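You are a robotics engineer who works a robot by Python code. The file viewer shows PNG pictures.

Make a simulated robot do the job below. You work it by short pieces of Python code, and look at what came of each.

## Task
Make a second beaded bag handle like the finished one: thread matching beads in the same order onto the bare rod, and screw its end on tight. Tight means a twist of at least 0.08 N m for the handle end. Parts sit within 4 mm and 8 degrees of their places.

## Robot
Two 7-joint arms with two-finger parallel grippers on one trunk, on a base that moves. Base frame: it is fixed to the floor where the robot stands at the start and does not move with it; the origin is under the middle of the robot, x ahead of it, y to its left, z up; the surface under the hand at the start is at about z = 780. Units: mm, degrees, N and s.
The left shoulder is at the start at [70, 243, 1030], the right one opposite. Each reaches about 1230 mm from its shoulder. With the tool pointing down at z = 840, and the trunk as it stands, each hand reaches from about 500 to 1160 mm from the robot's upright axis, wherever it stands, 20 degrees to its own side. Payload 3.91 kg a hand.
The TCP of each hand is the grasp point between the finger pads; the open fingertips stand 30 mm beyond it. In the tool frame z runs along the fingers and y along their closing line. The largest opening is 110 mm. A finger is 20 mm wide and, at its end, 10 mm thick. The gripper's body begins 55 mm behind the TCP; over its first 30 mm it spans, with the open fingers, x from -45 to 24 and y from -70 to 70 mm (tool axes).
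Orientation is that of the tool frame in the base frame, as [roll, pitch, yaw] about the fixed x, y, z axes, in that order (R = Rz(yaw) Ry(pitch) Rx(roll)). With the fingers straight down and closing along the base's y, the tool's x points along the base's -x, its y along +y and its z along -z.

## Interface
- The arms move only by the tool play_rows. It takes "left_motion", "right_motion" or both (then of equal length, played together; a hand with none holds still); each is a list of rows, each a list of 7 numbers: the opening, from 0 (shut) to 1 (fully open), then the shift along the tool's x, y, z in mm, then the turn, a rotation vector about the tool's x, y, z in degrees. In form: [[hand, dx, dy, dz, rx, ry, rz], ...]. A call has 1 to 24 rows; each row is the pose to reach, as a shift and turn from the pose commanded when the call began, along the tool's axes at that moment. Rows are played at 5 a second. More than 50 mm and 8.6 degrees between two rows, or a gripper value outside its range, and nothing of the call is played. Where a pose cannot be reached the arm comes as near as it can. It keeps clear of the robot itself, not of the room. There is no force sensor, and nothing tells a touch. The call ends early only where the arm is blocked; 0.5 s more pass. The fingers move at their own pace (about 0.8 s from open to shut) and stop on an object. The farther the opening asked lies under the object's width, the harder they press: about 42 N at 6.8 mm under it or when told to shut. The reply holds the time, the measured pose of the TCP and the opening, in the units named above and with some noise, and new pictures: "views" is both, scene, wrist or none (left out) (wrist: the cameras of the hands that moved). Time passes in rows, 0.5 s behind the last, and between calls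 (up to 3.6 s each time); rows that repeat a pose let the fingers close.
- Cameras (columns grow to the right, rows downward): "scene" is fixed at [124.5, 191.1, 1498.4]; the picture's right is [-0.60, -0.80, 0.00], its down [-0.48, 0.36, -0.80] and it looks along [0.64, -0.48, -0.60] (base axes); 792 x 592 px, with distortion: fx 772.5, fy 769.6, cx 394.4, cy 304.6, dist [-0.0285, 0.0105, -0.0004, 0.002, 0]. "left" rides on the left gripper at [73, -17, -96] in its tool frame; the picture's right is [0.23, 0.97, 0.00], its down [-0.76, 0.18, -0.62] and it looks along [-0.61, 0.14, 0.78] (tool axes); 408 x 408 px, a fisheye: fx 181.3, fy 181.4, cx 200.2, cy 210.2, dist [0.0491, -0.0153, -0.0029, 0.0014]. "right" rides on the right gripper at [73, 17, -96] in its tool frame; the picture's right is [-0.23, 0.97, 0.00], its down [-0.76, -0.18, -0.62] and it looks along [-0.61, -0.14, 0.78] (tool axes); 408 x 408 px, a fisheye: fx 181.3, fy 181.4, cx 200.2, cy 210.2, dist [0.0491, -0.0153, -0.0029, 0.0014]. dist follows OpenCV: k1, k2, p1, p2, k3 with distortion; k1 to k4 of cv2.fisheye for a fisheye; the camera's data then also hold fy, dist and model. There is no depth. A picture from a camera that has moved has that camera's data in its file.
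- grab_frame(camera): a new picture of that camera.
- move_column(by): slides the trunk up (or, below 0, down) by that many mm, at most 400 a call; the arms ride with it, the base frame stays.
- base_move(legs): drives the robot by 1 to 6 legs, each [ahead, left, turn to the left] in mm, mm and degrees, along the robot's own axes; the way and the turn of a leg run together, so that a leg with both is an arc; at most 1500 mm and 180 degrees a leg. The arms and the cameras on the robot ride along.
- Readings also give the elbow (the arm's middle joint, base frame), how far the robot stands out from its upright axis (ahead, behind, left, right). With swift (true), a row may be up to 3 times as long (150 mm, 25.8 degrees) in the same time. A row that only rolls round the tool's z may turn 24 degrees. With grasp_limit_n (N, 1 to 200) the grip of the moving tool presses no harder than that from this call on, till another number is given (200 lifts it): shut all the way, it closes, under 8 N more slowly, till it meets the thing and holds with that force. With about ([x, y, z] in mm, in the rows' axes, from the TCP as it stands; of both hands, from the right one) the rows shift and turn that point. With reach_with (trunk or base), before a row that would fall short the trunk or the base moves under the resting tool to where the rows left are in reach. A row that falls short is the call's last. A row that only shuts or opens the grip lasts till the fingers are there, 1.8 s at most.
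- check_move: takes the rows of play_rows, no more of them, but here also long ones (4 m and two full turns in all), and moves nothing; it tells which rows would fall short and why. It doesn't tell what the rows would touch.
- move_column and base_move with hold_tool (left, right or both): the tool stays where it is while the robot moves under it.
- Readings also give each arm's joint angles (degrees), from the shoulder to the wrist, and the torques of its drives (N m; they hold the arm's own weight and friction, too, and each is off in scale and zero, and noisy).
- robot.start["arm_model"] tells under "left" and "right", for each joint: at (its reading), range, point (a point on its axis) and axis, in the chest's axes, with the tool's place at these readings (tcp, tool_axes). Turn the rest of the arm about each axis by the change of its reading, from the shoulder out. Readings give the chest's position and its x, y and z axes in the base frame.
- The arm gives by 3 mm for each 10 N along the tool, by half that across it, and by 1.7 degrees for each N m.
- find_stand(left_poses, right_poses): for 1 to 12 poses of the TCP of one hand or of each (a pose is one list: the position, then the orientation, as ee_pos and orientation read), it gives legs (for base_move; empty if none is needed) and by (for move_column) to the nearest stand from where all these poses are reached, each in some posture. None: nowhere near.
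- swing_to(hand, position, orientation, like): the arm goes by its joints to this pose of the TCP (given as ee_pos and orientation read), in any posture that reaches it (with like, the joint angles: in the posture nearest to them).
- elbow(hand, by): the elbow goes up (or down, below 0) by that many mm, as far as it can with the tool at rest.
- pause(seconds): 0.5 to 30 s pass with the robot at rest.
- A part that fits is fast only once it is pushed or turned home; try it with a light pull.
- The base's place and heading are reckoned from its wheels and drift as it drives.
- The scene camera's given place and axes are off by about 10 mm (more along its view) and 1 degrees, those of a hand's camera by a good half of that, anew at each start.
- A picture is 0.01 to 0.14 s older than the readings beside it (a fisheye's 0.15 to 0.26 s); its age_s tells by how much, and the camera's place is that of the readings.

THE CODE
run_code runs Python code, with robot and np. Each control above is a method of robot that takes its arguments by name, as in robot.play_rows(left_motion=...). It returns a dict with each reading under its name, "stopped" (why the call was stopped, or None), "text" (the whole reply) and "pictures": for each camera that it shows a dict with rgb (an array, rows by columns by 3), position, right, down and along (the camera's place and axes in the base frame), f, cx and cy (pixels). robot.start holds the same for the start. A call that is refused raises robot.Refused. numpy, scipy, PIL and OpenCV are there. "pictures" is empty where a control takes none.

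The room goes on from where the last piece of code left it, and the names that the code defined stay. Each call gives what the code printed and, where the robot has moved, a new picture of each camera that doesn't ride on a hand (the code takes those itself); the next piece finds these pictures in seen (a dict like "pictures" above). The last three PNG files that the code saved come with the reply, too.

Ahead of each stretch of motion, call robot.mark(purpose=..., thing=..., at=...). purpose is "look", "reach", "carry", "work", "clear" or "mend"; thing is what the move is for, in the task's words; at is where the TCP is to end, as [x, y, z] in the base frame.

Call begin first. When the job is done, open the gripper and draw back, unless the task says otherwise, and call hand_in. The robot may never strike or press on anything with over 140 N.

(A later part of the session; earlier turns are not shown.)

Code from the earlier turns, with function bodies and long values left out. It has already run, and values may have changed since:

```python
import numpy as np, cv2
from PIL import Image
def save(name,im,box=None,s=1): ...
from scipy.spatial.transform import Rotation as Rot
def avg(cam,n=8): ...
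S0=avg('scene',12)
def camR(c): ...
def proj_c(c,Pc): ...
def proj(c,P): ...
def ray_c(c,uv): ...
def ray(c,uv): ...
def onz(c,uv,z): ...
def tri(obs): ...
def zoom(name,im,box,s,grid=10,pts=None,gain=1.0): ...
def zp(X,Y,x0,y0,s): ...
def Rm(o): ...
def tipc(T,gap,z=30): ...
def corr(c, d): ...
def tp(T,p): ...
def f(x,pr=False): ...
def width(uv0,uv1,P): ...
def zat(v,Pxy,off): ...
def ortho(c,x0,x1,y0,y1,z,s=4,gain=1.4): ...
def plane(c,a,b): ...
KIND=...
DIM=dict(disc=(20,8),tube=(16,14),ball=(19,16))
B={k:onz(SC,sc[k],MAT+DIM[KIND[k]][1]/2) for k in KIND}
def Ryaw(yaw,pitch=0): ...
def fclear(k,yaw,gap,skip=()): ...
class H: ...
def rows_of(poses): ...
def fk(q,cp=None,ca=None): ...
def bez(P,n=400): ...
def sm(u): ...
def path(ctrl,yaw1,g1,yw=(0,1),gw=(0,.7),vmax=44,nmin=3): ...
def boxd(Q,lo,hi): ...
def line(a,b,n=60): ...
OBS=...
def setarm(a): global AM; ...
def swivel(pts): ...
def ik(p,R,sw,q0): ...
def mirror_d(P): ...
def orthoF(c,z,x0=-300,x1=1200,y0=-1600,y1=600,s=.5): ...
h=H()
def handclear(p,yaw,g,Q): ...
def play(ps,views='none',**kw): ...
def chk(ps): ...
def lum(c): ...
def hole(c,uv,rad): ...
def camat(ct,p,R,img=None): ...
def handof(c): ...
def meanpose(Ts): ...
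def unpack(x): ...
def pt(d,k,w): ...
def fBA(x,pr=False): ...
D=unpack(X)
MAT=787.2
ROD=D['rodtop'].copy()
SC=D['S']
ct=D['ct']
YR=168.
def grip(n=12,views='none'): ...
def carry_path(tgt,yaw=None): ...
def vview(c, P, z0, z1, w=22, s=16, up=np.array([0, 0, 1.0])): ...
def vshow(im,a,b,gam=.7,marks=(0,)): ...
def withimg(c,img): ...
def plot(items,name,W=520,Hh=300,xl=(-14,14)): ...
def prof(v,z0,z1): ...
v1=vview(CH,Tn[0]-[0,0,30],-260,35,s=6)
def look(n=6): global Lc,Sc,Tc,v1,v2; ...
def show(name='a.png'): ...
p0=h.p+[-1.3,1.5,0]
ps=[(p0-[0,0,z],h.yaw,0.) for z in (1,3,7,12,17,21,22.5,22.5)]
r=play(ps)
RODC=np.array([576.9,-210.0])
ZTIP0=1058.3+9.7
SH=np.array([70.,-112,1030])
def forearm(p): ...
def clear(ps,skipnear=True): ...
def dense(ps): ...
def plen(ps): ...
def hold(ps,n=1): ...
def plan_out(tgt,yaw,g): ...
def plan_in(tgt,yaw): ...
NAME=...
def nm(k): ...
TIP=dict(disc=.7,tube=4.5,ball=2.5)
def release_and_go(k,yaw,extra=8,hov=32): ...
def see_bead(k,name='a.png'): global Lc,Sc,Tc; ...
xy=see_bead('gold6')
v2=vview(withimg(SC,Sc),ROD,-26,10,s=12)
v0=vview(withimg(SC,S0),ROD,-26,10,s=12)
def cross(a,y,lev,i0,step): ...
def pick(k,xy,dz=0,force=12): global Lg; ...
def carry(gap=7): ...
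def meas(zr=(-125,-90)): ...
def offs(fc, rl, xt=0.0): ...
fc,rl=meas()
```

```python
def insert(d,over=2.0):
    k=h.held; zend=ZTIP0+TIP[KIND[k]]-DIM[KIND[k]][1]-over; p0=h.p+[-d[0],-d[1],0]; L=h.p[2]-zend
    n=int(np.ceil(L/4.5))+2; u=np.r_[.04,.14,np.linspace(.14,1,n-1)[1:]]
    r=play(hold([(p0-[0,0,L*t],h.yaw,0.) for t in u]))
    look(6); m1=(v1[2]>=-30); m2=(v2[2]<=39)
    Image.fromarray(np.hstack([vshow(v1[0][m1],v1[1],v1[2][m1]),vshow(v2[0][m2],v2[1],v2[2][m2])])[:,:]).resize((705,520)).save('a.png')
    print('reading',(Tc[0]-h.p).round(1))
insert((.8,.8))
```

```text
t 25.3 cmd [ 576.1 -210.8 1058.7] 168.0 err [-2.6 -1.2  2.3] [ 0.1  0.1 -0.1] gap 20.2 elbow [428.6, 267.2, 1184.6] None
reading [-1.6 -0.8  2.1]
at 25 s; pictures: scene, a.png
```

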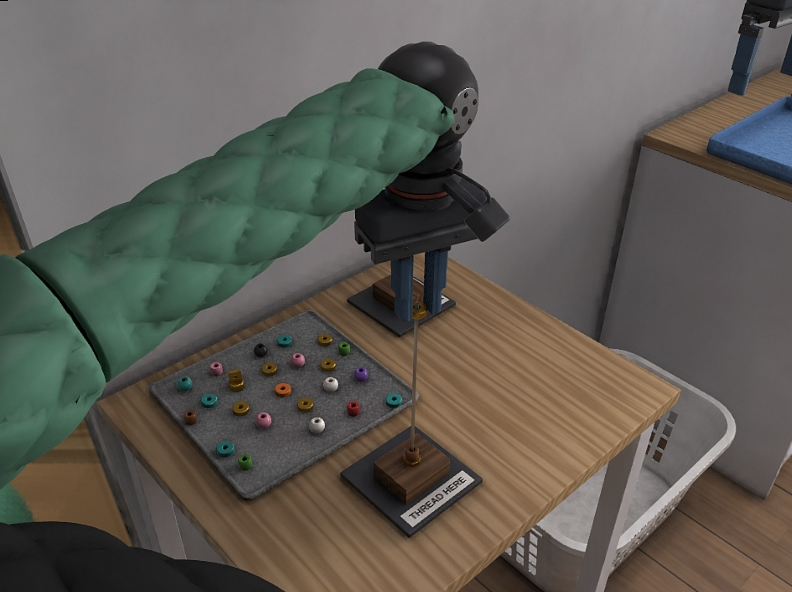

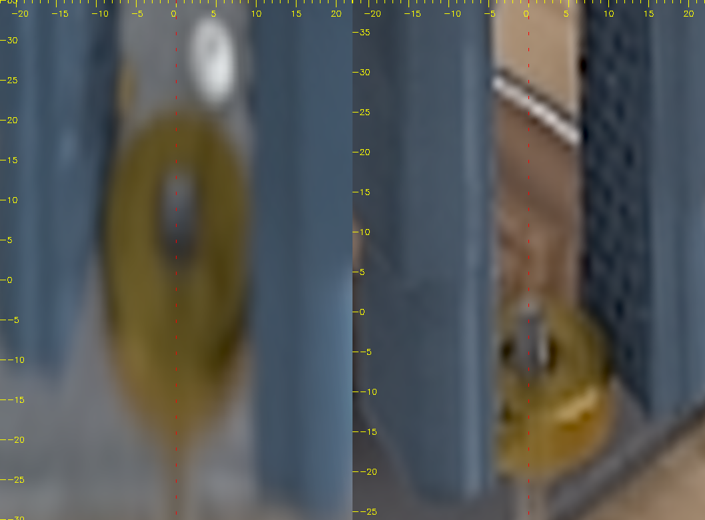

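```python
RODC=np.array([576.2,-210.7])
def offs(fc,rl,xt=0.):
    l1,l2=v1[3][:2],v2[3][:2]
    return np.linalg.solve(np.array([l1,l2]),[.9-rl,fc-1.0])+xt*h.R[:2,0]
release_and_go('white2',155)
xy=see_bead('white2')
```

```text
t 25.9 cmd [ 576.1 -210.8 1058.7] 168.0 err [-2.2 -1.7  2.2] [ 0.   0.2 -0.1] gap 29.3 elbow [428.6, 267.2, 1184.6] None
out 11 {'rod': 23, 'fin': 205, 'mirror': 156} over rod 11
t 28.6 cmd [ 708.1 -162.9  846.1] 155.0 err [-2.1 -0.4  2.3] [ 0.1  0.1 -0.2] gap 27.8 elbow [450.2, 275.1, 1074.3] None
white2 seen shift [-1.1 -1.8] reading err [-0.6  0.9 -0.3]
at 29 s; pictures: scene, a.png
```

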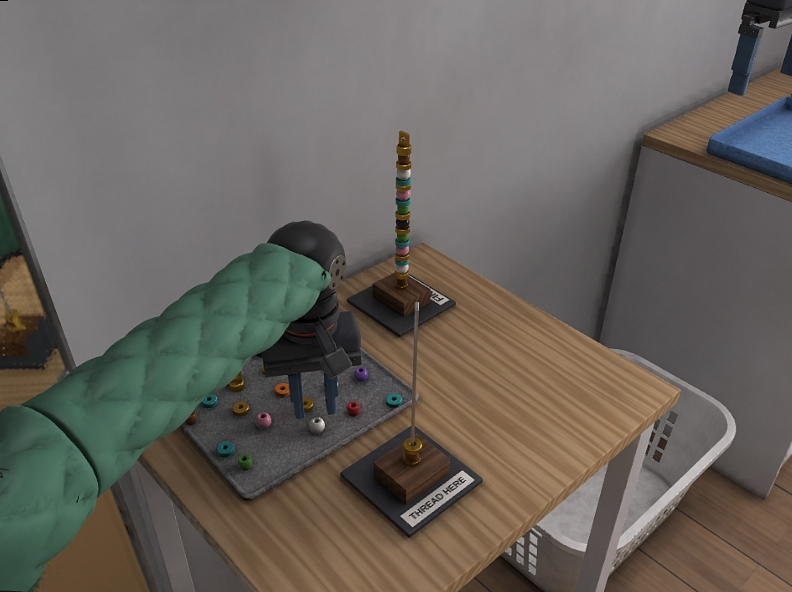

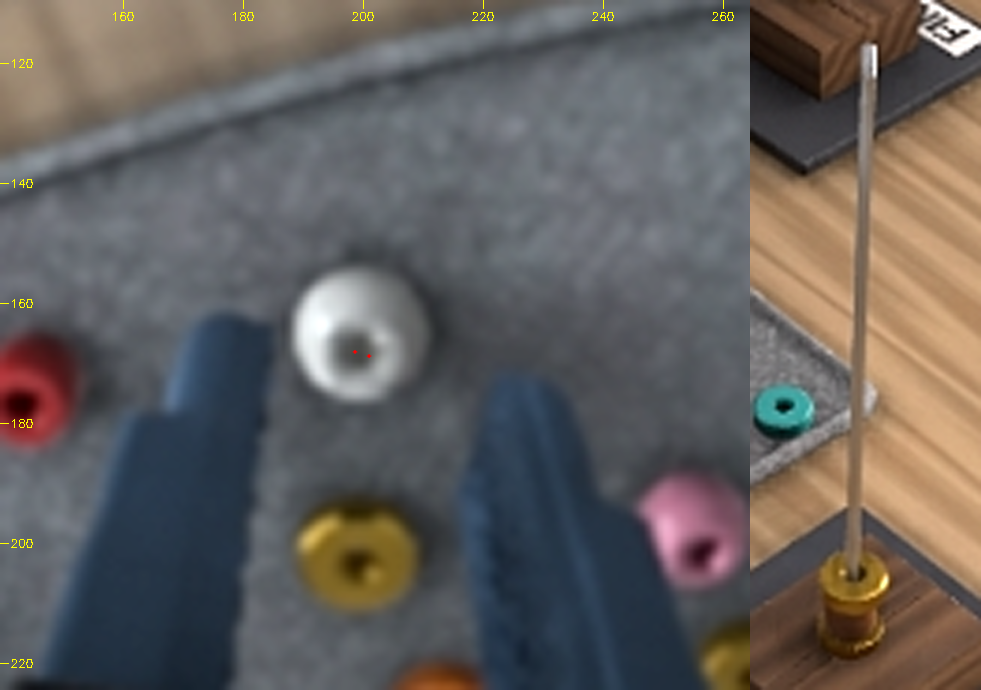

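```python
from scipy.ndimage import map_coordinates
from scipy.spatial import ConvexHull
PROF=dict(disc=[(9.3,-4),(10.2,-3),(10.2,3),(9.3,4)],tube=[(6.5,-7),(7.5,-6),(7.8,0),(7.5,6),(6.5,7)],ball=[(np.sqrt(9.8**2-z*z),z) for z in np.linspace(-8,8,13)])
def outline(C,P,kind,n=72):
    th=np.linspace(0,2*np.pi,90,endpoint=False)
    uv=proj(C,np.concatenate([P+np.c_[r*np.cos(th),r*np.sin(th),z+0*th] for r,z in PROF[kind]]))
    ang=np.linspace(0,2*np.pi,n,endpoint=False); N=np.c_[np.cos(ang),np.sin(ang)]
    return uv[np.argmax(uv@N.T,0)],N
def silfit(C,P,kind,use=None,rng=2.6,fixr=False):
    P=np.array(P,float); I=C['rgbf']; J=np.sqrt(np.clip(I,0,None)+4); F=np.dstack([J[...,0]-J[...,1],J[...,2]-J[...,1],.35*J.mean(2)])
    dr=0
    for it in range(5):
        E,N=outline(C,P,kind); t=np.arange(-rng,rng+.01,.1); S_=E[:,None]+N[:,None]*(t[None,:,None]+dr)
        V=np.stack([map_coordinates(F[...,i],[S_[...,1],S_[...,0]],order=3,mode='nearest') for i in range(3)],-1)
        G=np.linalg.norm(np.gradient(V,axis=1),axis=2); W=np.clip(G-.6*G.max(1,keepdims=True),0,None); e=(W*t).sum(1)/W.sum(1)
        Jm=np.c_[proj(C,P+[1,0,0])-proj(C,P),proj(C,P+[0,1,0])-proj(C,P)]; A=np.c_[N@Jm,np.ones(len(N))]
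        w=np.ones(len(N)) if use is None else use(N).astype(float); x=np.zeros(3)
        for j in range(6):
            ww=w/(1+((e-A@x)/(.5 if j else 5))**2); x=np.linalg.solve(A.T@(A*ww[:,None])+np.diag([.01,.01,50 if fixr else .5]),A.T@(ww*e))
        P[:2]+=x[:2]; dr+=x[2]
    return P,dr,E+N*(e+dr-x[2])[:,None]
def see_bead(k,name='a.png',new=True):
    global Lc,Sc,Tc
    if new:
        Lc=avg('left',6); Sc=avg('scene',4); Tc=meanpose([(np.array(h.r['left_ee_pos']),Rm(h.r['left_orientation'])),handof(Lc)])
        h.views.append((h.p.copy(),h.yaw,h.g,Tc,Lc,Sc))
    C=camat(ct,h.p-h.off,Tc[1],Lc); zh=D['zh'][KIND[k]]; P=np.r_[B[k][:2],zh]; u0=proj(C,P)
    u=hole(Lc,u0,3.2*181/np.linalg.norm(P-C['position'])); Q=onz(C,u,zh)
    P2,dr,E=silfit(C,np.r_[B[k][:2]+[-1,-1],B[k][2]],KIND[k])
    print(k,'shift by hole',(Q-P)[:2].round(1),'by outline',(P2-P)[:2].round(1),'dr %.2f'%dr,'reading err',(Tc[0]-h.p+h.off).round(1))
    a=zoom(None,Lc['rgb'],(140,110,265,225),6,grid=20,gain=1.5,pts=[u]+list(E[::2])); b=zoom(None,Sc['rgb'],(385,290,447,475),690/185,grid=0,gain=1.5)
    Image.fromarray(np.hstack([a,b[:a.shape[0]]])).save(name)
    return P2[:2]+h.off[:2]
xy=see_bead('white2','c.png',new=False)
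assert np.linalg.norm(xy-h.p[:2])<3
def inhand(L,kind):
    C=camat(ct,np.zeros(3),h.R,L); P0=np.array([0,0,-30-TIP[kind]+DIM[kind][1]/2])
    P,dr,E=silfit(C,P0,kind,use=lambda N:abs(N[:,1])>.62,rng=2.2); t=h.R.T@P; print('in hand x %.2f y %.2f dr %.2f'%(t[0],t[1],dr)); return t[0]
print([round(inhand(v[4],kd),2) for v,kd in ((h.views[0],'tube'),(h.views[3],'disc'))])
pick('white2',xy); inhand(Lg,'ball'); carry(); fc,rl=meas(); xt=inhand(Lc,'ball'); print(offs(fc,rl,xt).round(2))
```

```text
white2 shift by hole [-1.1 -1.8] by outline [-0.7 -1.1] dr 0.21 reading err [-0.6  0.9 -0.3]
in hand x 0.72 y -0.49 dr -1.35
in hand x -0.24 y -0.12 dr -1.12
[np.float64(0.72), np.float64(-0.24)]
t 30.6 cmd [ 707.4 -164.   816.6] 155.0 err [-2.9  0.4  1.8] [-0.1  0.3 -0.3] gap 18.9 elbow [451.0, 269.6, 1061.9] None
in hand x -0.23 y -0.17 dr 0.32
in 12 {'rod': 24, 'fin': 206, 'mirror': 155} over rod 17
t 33.5 cmd [ 576.2 -210.7 1077.5] 168.0 err [-2.  -1.4  3.8] [ 0.   0.1 -0.1] gap 18.9 elbow [424.7, 260.9, 1195.1] None
finger centre 0.43 (edges -4.08 4.95)  rod in hand view 2.75 reading [-1.9 -1.3  3.2]
in hand x 0.71 y -1.05 dr -0.64
[-1.98  1.94]
at 34 s; pictures: scene, c.png, a.png, b.png
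```

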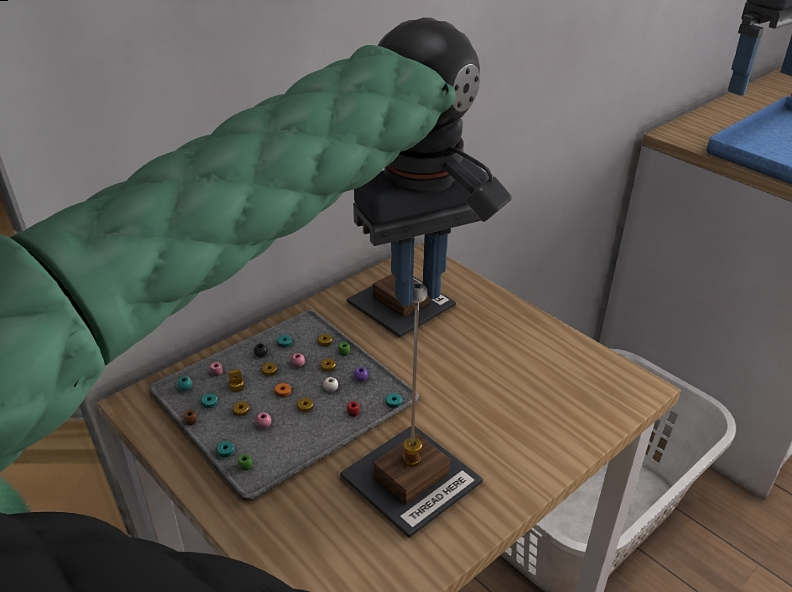

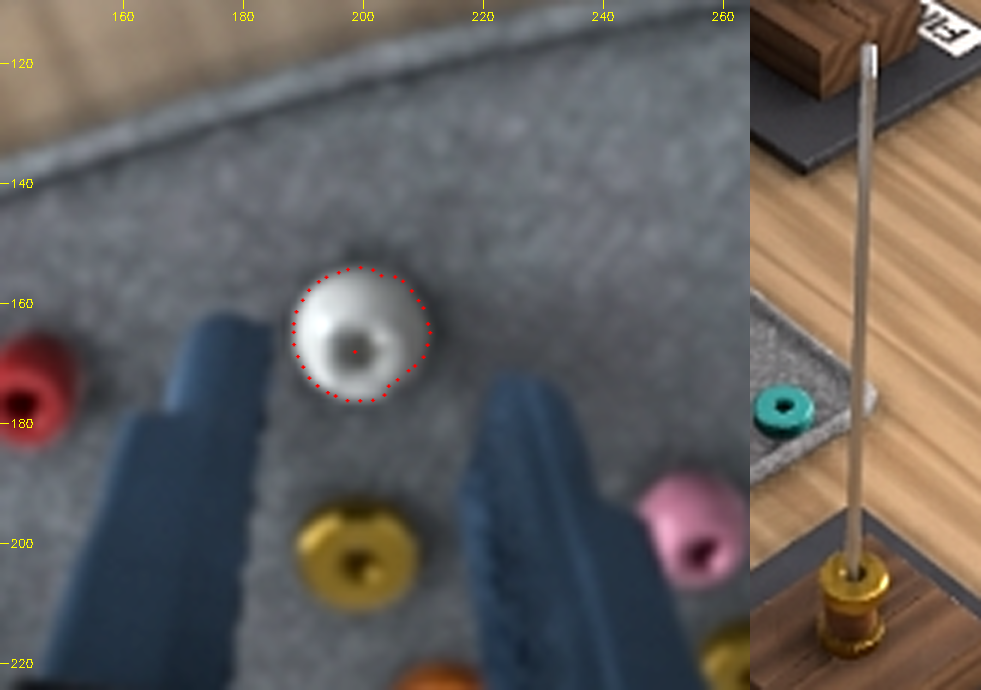

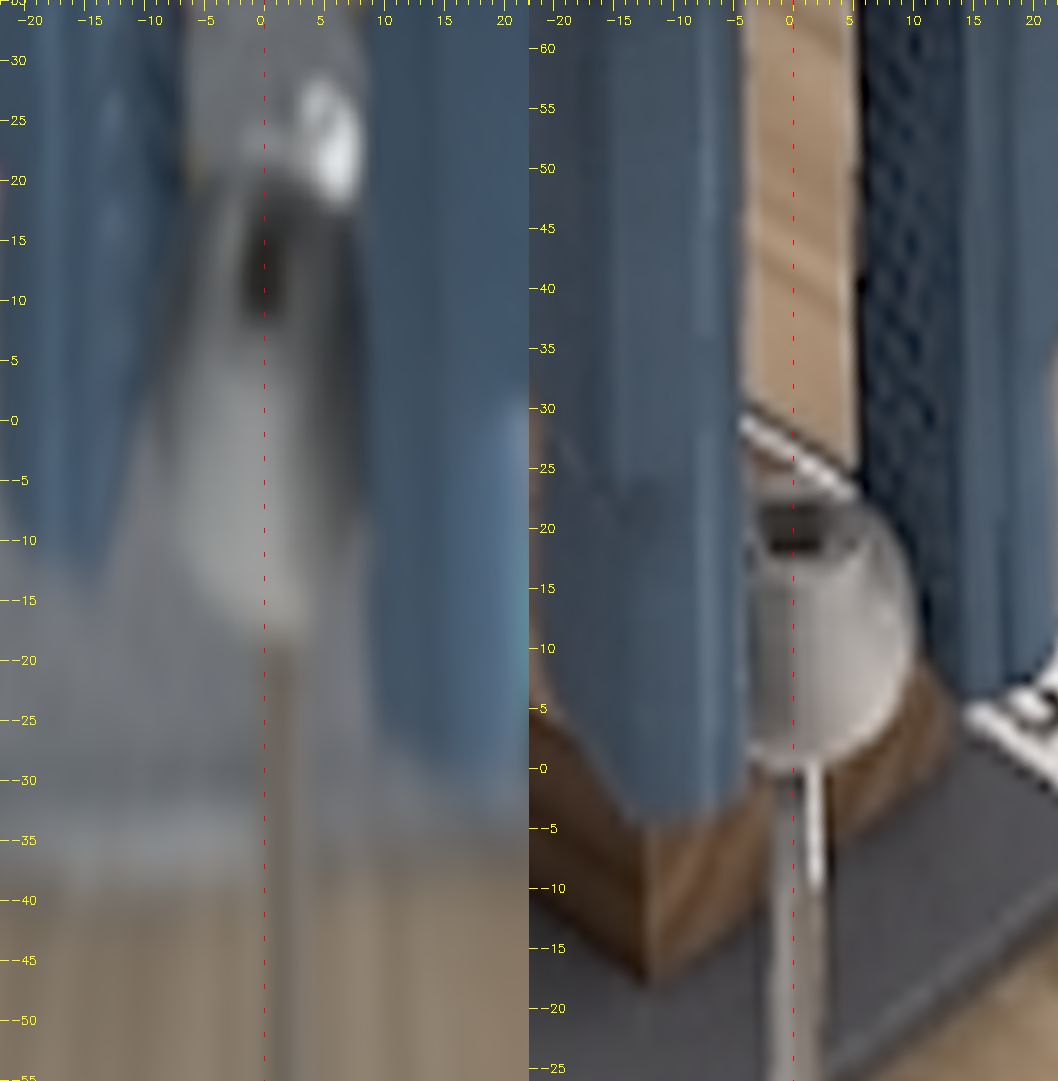

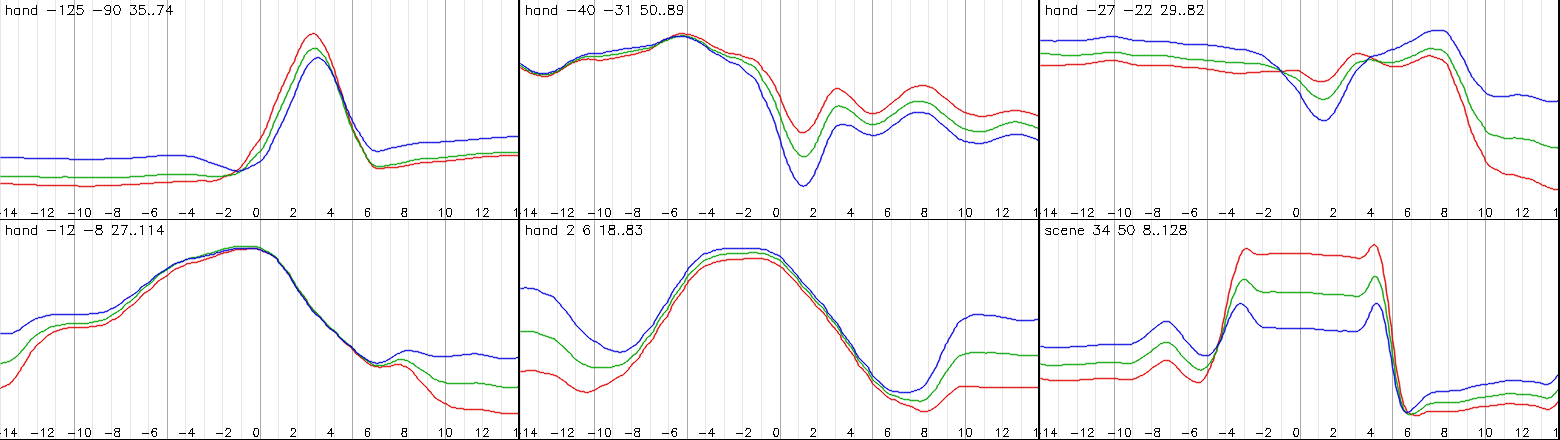

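```python
h.r=robot.pause(seconds=.5); print(h.r['time'],np.array(h.r['left_ee_pos'])-h.p)
fc,rl=meas(); print(offs(fc,rl,0).round(2))
```

```text
34.0 [-1.8 -1.2  3.7]
finger centre 0.20 (edges -4.39 4.79)  rod in hand view 1.96 reading [-1.7 -1.1  3.1]
[-0.03  1.06]
at 34 s; pictures: scene, a.png, b.png
```

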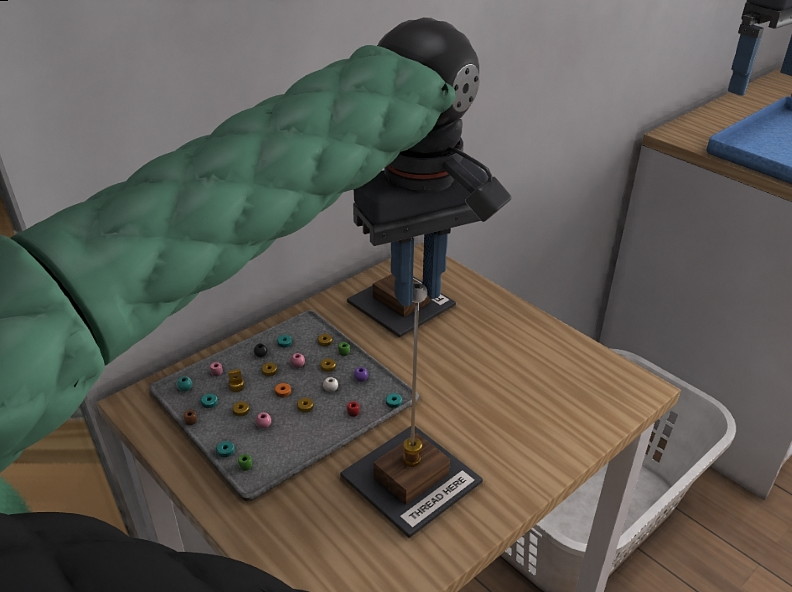

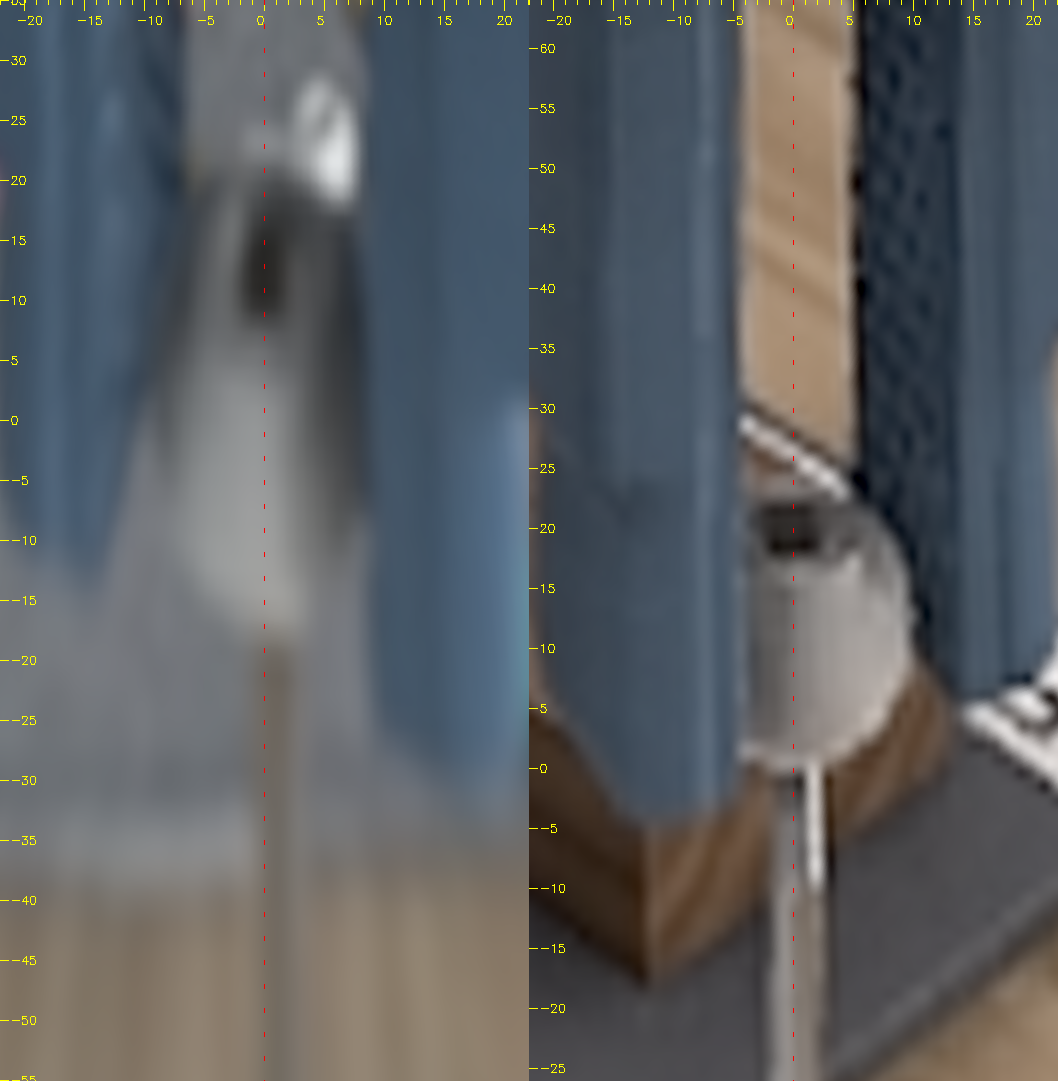

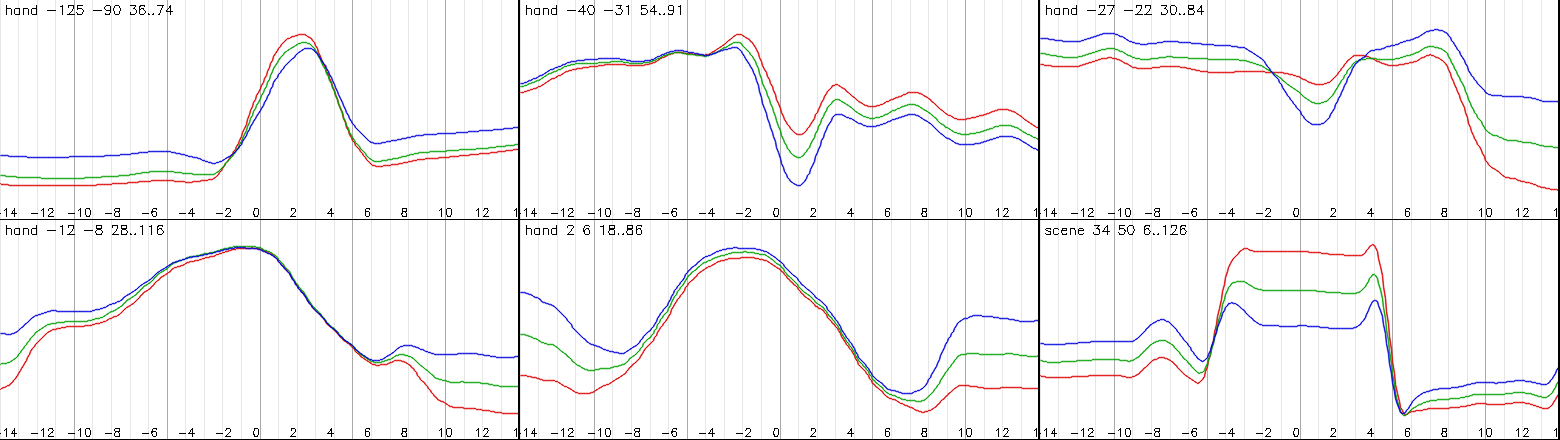

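```python
insert((-.5,1.0),over=1.0)
```

```text
t 36.1 cmd [ 576.7 -211.7 1053.5] 168.0 err [-2.  -0.5  1.5] [ 0.   0.2 -0.1] gap 18.9 elbow [431.9, 268.8, 1183.5] None
reading [-1.1 -0.6  1.8]
at 36 s; pictures: scene, a.png
```

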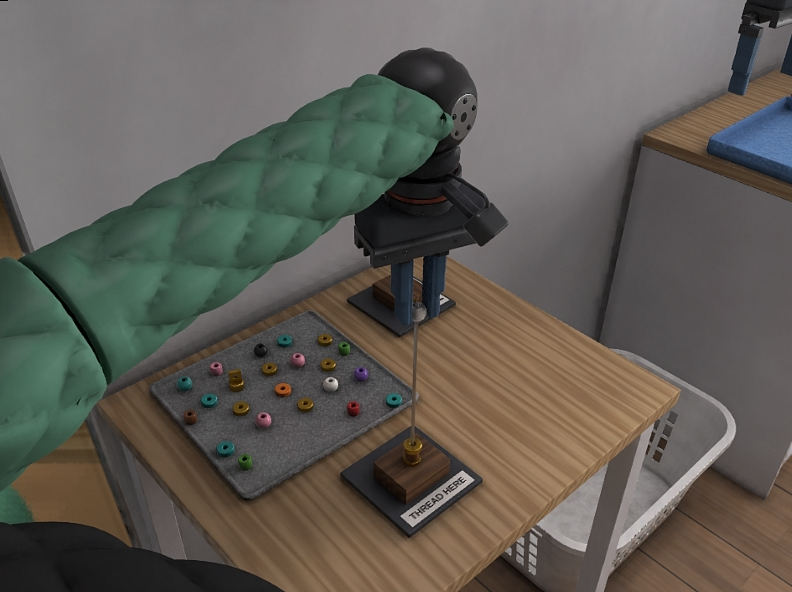

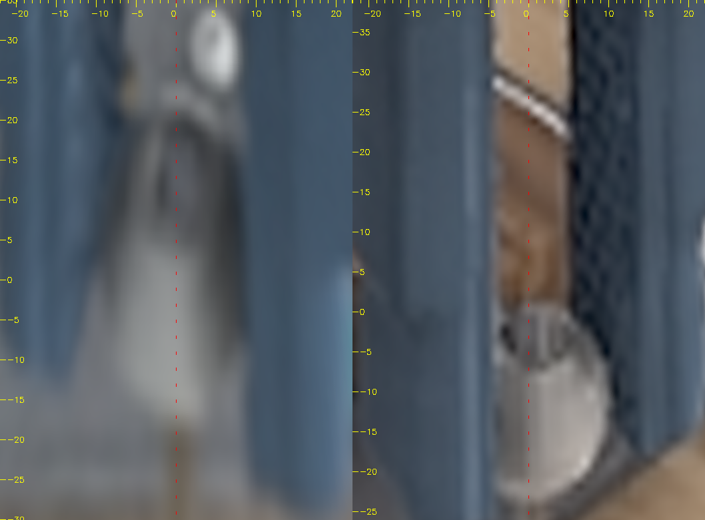

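```python
RODC=np.array([576.3,-211.3])
release_and_go('teal3',183,extra=7)
xy=see_bead('teal3')
C=camat(ct,h.p-h.off,Tc[1],Lc)
Image.fromarray(ortho(C,660,720,-310,-235,MAT+4,s=10,gain=1.5)).save('b.png')
```

```text
t 36.7 cmd [ 576.7 -211.7 1053.5] 168.0 err [-2.4 -0.4  1.3] [ 0.   0.2 -0.1] gap 28.0 elbow [431.9, 268.8, 1183.5] None
out 11 {'rod': 25, 'fin': 131, 'mirror': 177} over rod 9
t 39.4 cmd [ 689.9 -268.6  846.1] 183.0 err [-0.9  0.1  1.5] [-0.1  0.  -0.1] gap 28.0 elbow [507.6, 201.0, 1097.5] None
teal3 shift by hole [-0.3 -3.4] by outline [-0.  -3.1] dr -0.08 reading err [ 0.1  1.3 -2. ]
at 39 s; pictures: scene, a.png, b.png
```

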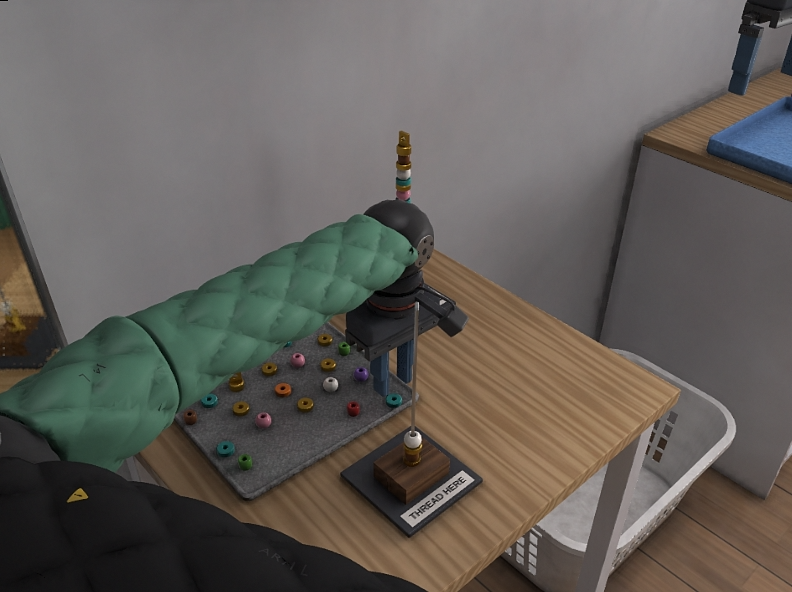

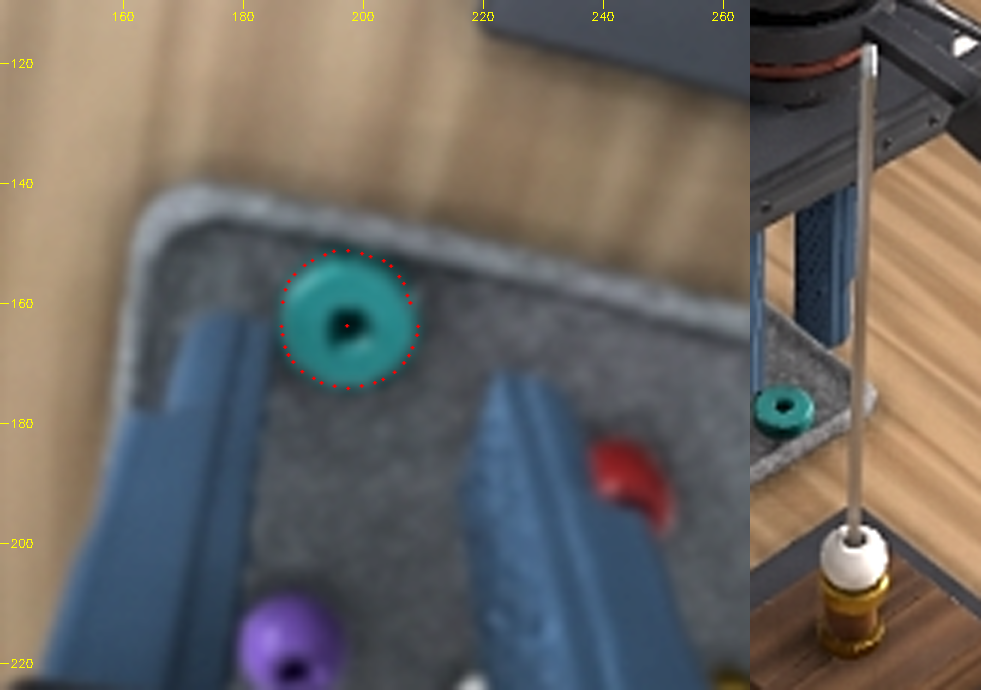

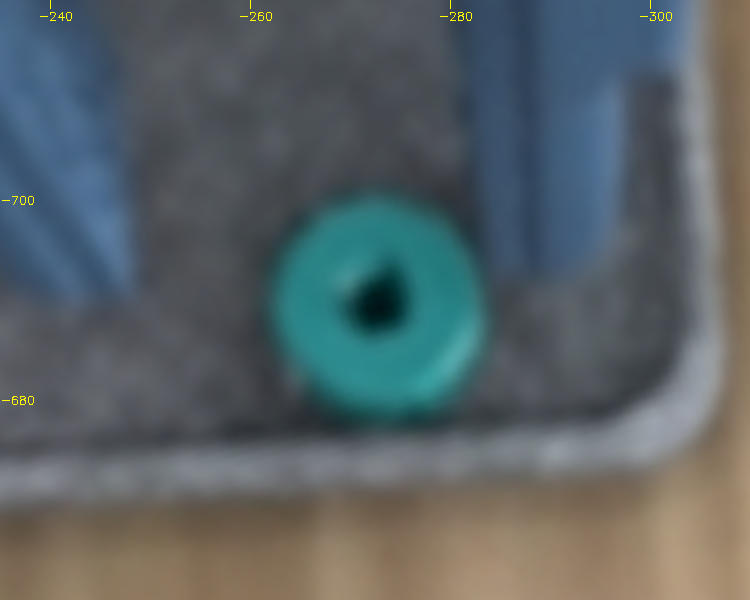

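```python
def carry(gap=7,xt=0.):
    k=h.held; tgt=np.r_[RODC-xt*Ryaw(YR)[:2,0],ZTIP0+gap+TIP[KIND[k]]]
    ps,c=plan_in(tgt,YR); assert min(c.values())>12; t=chk(ps); assert t.startswith('every'),t
    robot.mark(purpose='carry',thing=nm(k)+' onto the rod',at=[*RODC,ZTIP0-8])
    play(hold(ps,2))
def meas(zr=(-125,-90),zt=(-38,-24)):
    look(8); k=h.held
    pr=prof(v2,34,50); a=v2[1]; y=pr[:,0]; i0=int(np.argmin(abs(a-.5))); top=np.median(y[abs(a-.5)<1.5])
    eL=cross(a,y,(top+np.median(y[(a<-9)&(a>-13)]))/2,i0,-1); eR=cross(a,y,(top+y[(a>3)&(a<13)].min()+4)/2,i0,1); fc=(eL+eR)/2
    a1=v1[1]
    def cen(y,W=7):
        base=np.interp(a1,[-W,W],[y[abs(a1+W)<.7].mean(),y[abs(a1-W)<.7].mean()]); y=(y-base)*(abs(a1)<W); w=np.clip(y-.3*y.max(),0,None); return (w*a1).sum()/w.sum()
    p1=prof(v1,*zr); p2=prof(v1,*zt); r1=cen(p1[:,0]+p1[:,1],8); r2=cen(p2[:,0]-p2[:,2],6)
    print('finger centre %.2f (edges %.2f %.2f)  rod in hand view: low %.2f top %.2f'%(fc,eL,eR,r1,r2),'reading',(Tc[0]-h.p).round(1))
    m1=(v1[2]>=-55); im=np.hstack([vshow(v1[0][m1],v1[1],v1[2][m1]),vshow(*v2[:3])]); Image.fromarray(im).resize((880,900)).save('a.png')
    return fc,r1,r2
def offs(fc,r1,r2,xt=0.):
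    l1,l2=v1[3][:2],v2[3][:2]
    return np.linalg.solve(np.array([l1,l2]),[.3-(.65*r2+.35*(r1-.8)),fc-.85])+xt*h.R[:2,0]
pick('teal3',xy+[2,.5],dz=.8); xt=inhand(Lg,'disc'); carry(xt=xt); m=meas(); xt2=inhand(Lc,'disc'); print(offs(*m,xt2).round(2))
```

```text
t 41.4 cmd [ 691.9 -271.3  815.6] 183.0 err [-0.3  1.2  3.1] [-0.2  0.1 -0.1] gap 19.9 elbow [511.0, 198.9, 1082.3] None
in hand x 2.26 y -0.55 dr -0.32
in 11 {'rod': 24, 'fin': 128, 'mirror': 174} over rod 11
t 44.3 cmd [ 578.5 -211.8 1075.7] 168.0 err [-1.1 -0.2  1.8] [-0.3  0.2 -0.5] gap 19.9 elbow [429.9, 261.0, 1197.3] None
finger centre -0.30 (edges -5.37 4.78)  rod in hand view: low 1.75 top 0.98 reading [-0.8 -0.6  1.6]
in hand x 2.61 y -0.60 dr -0.96
[-1.61  1.25]
at 44 s; pictures: scene, a.png
```

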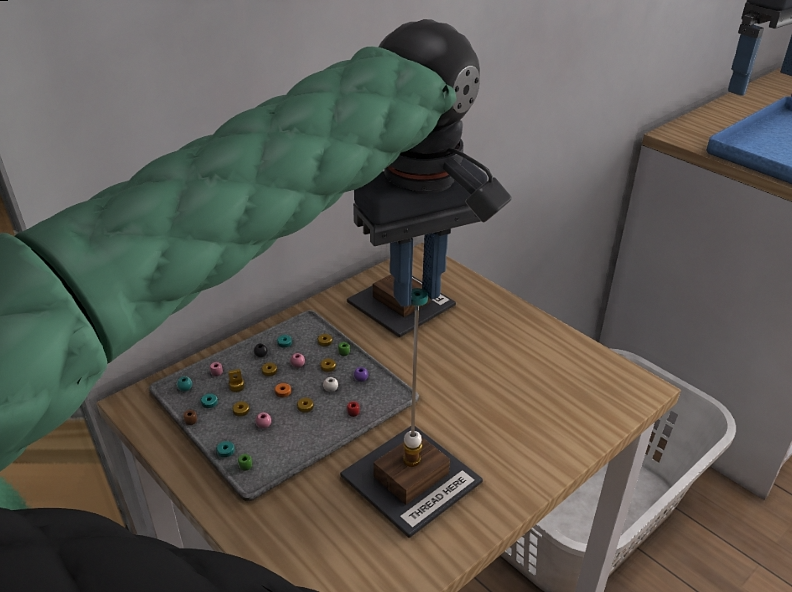

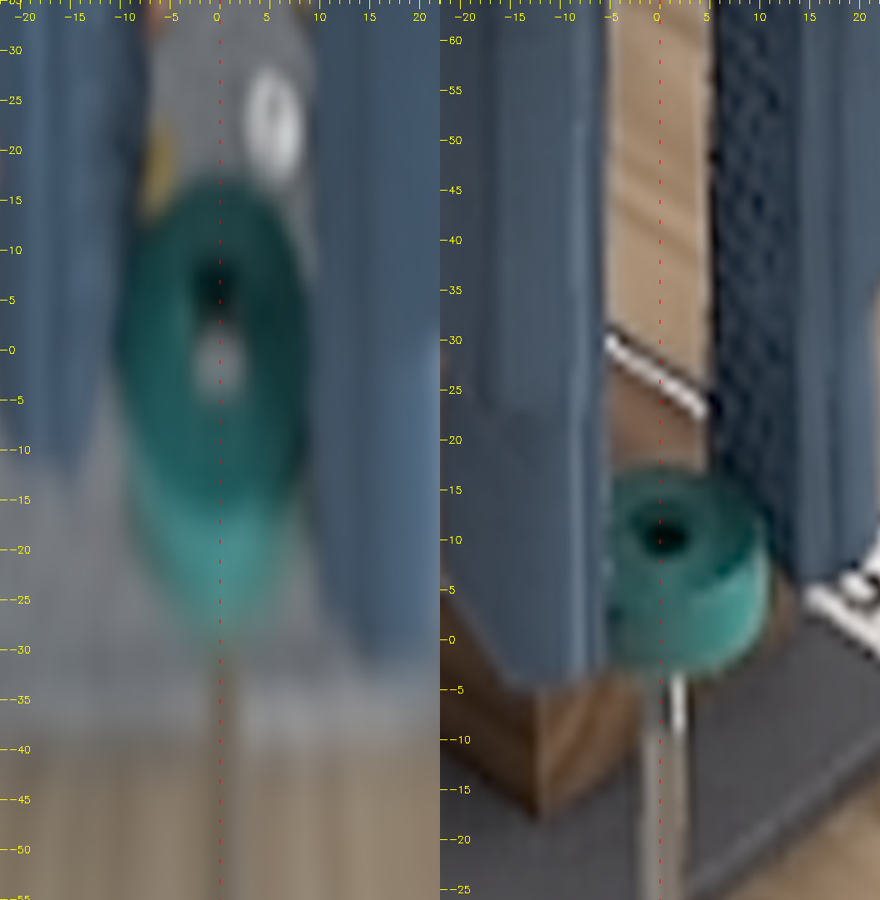

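```python
insert((-1.1,.9))
```

```text
t 46.1 cmd [ 579.6 -212.7 1058.7] 168.0 err [-1.2 -0.3  2.7] [-0.3  0.2 -0.5] gap 19.9 elbow [430.3, 262.9, 1186.9] None
reading [-1.6 -0.6  2.8]
at 46 s; pictures: scene, a.png
```

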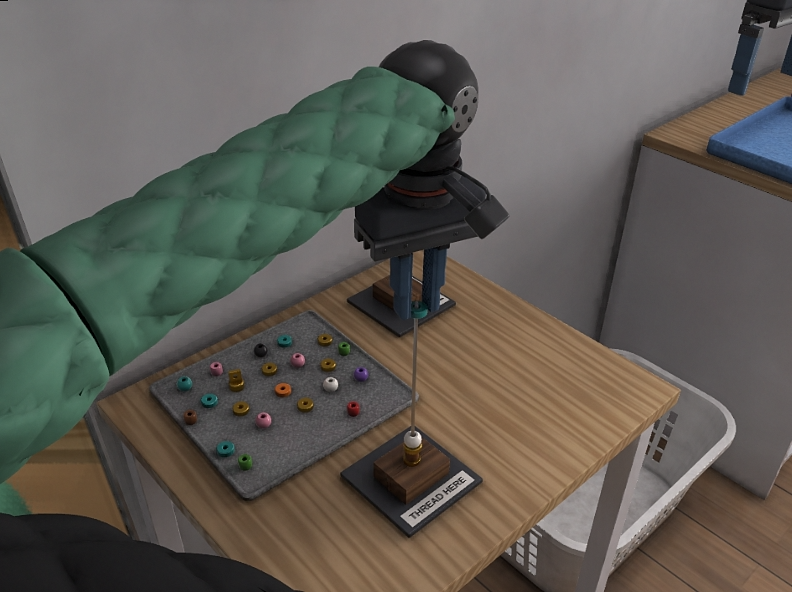

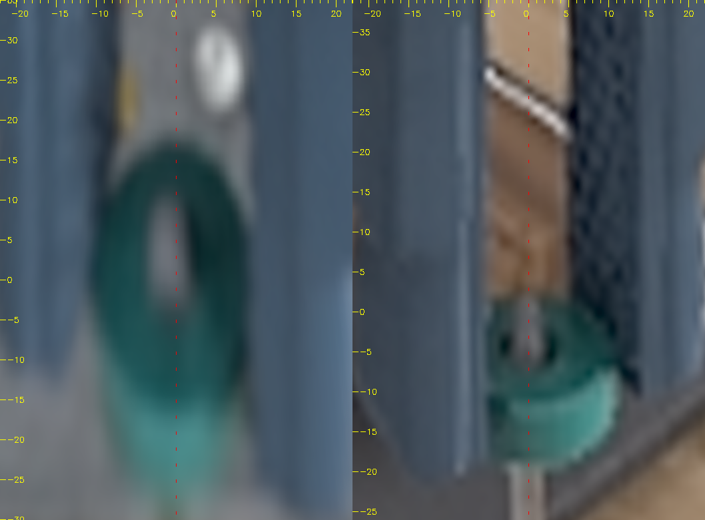

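```python
RODC=np.array([576.4,-211.4])
rim=np.array([[901,-31],[913,-285],[678.5,-298],[665,-44]],float)
rest=['gold2','pink1','teal1','green2','gold1','black','gold3','green1','teal4','pink2','gold4','teal2','white1','gold5','brown1']
gone=h.done+[h.held]
for i,k in enumerate(rest):
    print(k,{y:fclear(k,y,DIM[KIND[k]][0]+8,gone+rest[:i]) for y in (95,120,135,150,168,183,200,225,250,270)})
def fetch(k,yaw,extra=8):
    release_and_go(k,yaw,extra); return see_bead(k,'c.png')
def thread(k,xy,dz=0,auto=True,**kw):
    assert np.linalg.norm(xy-h.p[:2])<5
    pick(k,xy,dz=dz); xt=inhand(Lg,KIND[k]); assert abs(xt)<3.5
    carry(xt=xt*.8); m=meas(**kw); Image.open('a.png').save('b.png'); xt2=inhand(Lc,KIND[k]); d=offs(*m,xt*.8); print('offset',d.round(2))
    d=d-[-.4,.6]
    if auto and np.linalg.norm(d)<2.5 and abs(xt2-xt)<1.5: insert(.6*d,over=1.5)
    else: print('NOT inserted')
xy=fetch('gold2',150)
```

```text
gold2 {95: (9, 41), 120: (7, 32), 135: (9, 28), 150: (7, 26), 168: (5, 26), 183: (4, 28), 200: (6, 26), 225: (4, 27), 250: (10, 33), 270: (8, 41)}
pink1 {95: (16, 59), 120: (9, 57), 135: (5, 57), 150: (5, 55), 168: (7, 55), 183: (5, 57), 200: (6, 55), 225: (15, 56), 250: (17, 57), 270: (17, 58)}
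teal1 {95: (23, 8), 120: (16, 7), 135: (11, 8), 150: (6, 11), 168: (5, 17), 183: (6, 22), 200: (5, 16), 225: (8, 9), 250: (17, 7), 270: (23, 8)}
green2 {95: (3, 11), 120: (2, 3), 135: (2, 0), 150: (6, -2), 168: (12, -2), 183: (16, 0), 200: (16, -2), 225: (10, -1), 250: (2, 4), 270: (3, 11)}
gold1 {95: (4, 12), 120: (3, 3), 135: (3, 0), 150: (8, -2), 168: (15, -3), 183: (18, -1), 200: (20, -3), 225: (13, -1), 250: (4, 5), 270: (3, 12)}
black {95: (3, 9), 120: (6, 8), 135: (12, 9), 150: (16, 12), 168: (21, 17), 183: (17, 23), 200: (13, 17), 225: (4, 10), 250: (4, 8), 270: (4, 9)}
gold3 {95: (12, 46), 120: (13, 44), 135: (17, 46), 150: (16, 49), 168: (16, 54), 183: (17, 60), 200: (15, 54), 225: (13, 47), 250: (12, 44), 270: (12, 46)}
green1 {95: (26, 5), 120: (28, -3), 135: (32, -6), 150: (37, -8), 168: (42, -8), 183: (38, -6), 200: (32, -8), 225: (27, -7), 250: (28, -2), 270: (27, 5)}
teal4 {95: (37, 5), 120: (38, -4), 135: (32, -7), 150: (27, -10), 168: (25, -10), 183: (26, -8), 200: (26, -10), 225: (26, -9), 250: (33, -3), 270: (36, 5)}
pink2 {95: (6, 61), 120: (6, 56), 135: (5, 53), 150: (9, 51), 168: (15, 50), 183: (20, 52), 200: (22, 50), 225: (16, 52), 250: (7, 57), 270: (5, 61)}
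gold4 {95: (9, 56), 120: (11, 47), 135: (11, 43), 150: (10, 41), 168: (13, 41), 183: (19, 42), 200: (15, 41), 225: (9, 42), 250: (11, 48), 270: (9, 55)}
teal2 {95: (12, 32), 120: (12, 23), 135: (11, 19), 150: (8, 17), 168: (6, 17), 183: (3, 19), 200: (5, 17), 225: (3, 18), 250: (8, 24), 270: (11, 31)}
white1 {95: (22, 61), 120: (15, 55), 135: (11, 51), 150: (9, 49), 168: (11, 49), 183: (10, 51), 200: (10, 49), 225: (12, 50), 250: (19, 56), 270: (23, 61)}
gold5 {95: (8, 53), 120: (7, 52), 135: (7, 53), 150: (12, 56), 168: (19, 62), 183: (23, 68), 200: (23, 61), 225: (16, 54), 250: (7, 52), 270: (8, 53)}
brown1 {95: (30, -3), 120: (33, -11), 135: (38, -14), 150: (43, -16), 168: (44, -16), 183: (40, -14), 200: (34, -16), 225: (30, -15), 250: (32, -10), 270: (30, -3)}
t 46.7 cmd [ 579.6 -212.7 1058.7] 168.0 err [-1.6 -0.2  2.5] [-0.4  0.3  0.1] gap 28.9 elbow [430.3, 262.9, 1186.9] None
out 12 {'rod': 40, 'fin': 96, 'mirror': 125} over rod 11
t 49.4 cmd [ 798.6 -238.2  846.1] 150.0 err [-0.6 -1.4  1.6] [ 0.   0.2 -0.1] gap 28.9 elbow [523.0, 183.1, 1075.5] None
gold2 shift by hole [-1.1 -1.3] by outline [-0.1 -1.4] dr -0.70 reading err [ 0.8  0.  -1.5]
at 49 s; pictures: scene, c.png
```

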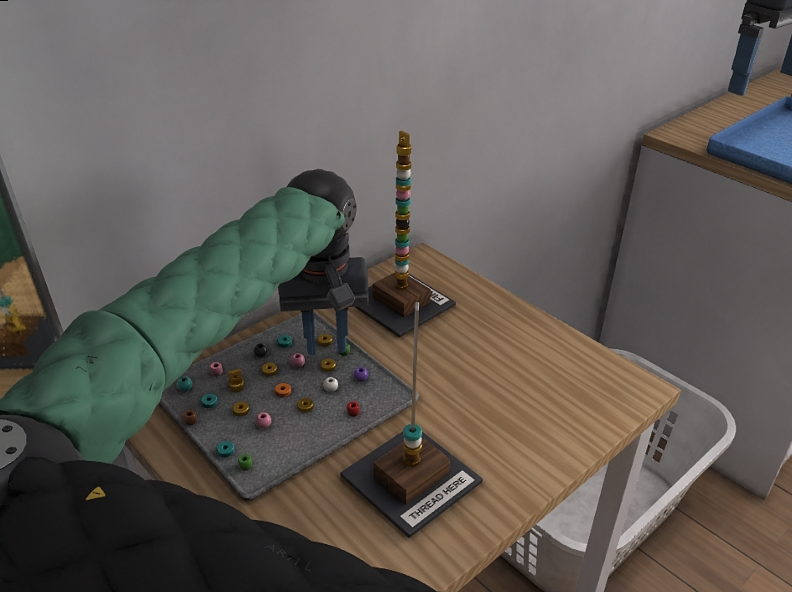

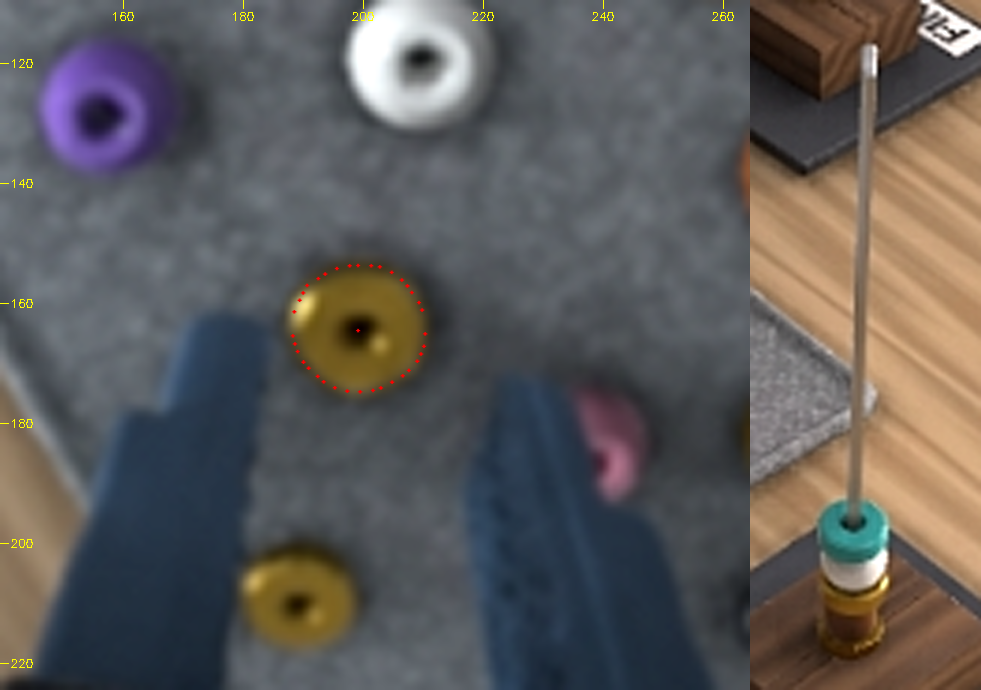

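```python
thread('gold2',xy+[-.6,0],dz=.5)
```

```text
t 51.4 cmd [ 797.9 -239.6  815.3] 150.0 err [-0.4 -0.2  1.2] [ 0.   0.1 -0.2] gap 20.1 elbow [522.9, 182.6, 1063.2] None
in hand x -1.08 y -0.11 dr -0.66
in 13 {'rod': 32, 'fin': 95, 'mirror': 124} over rod 17
t 54.5 cmd [ 575.6 -211.2 1075.7] 168.0 err [-1.  -2.   2.6] [ 0.   0.4 -0.1] gap 20.1 elbow [426.9, 264.7, 1192.0] None
finger centre 1.52 (edges -3.64 6.67)  rod in hand view: low 1.29 top -0.13 reading [-1.  -1.4  1.9]
in hand x -0.61 y -0.18 dr -1.00
offset [ 0.09 -0.42]
t 56.0 cmd [ 575.3 -210.6 1059.2] 168.0 err [ 0.  -1.   2.7] [ 0.   0.4 -0.1] gap 20.1 elbow [424.8, 267.4, 1187.7] None
reading [-0.5 -0.5  2.1]
at 56 s; pictures: scene, b.png, a.png
```

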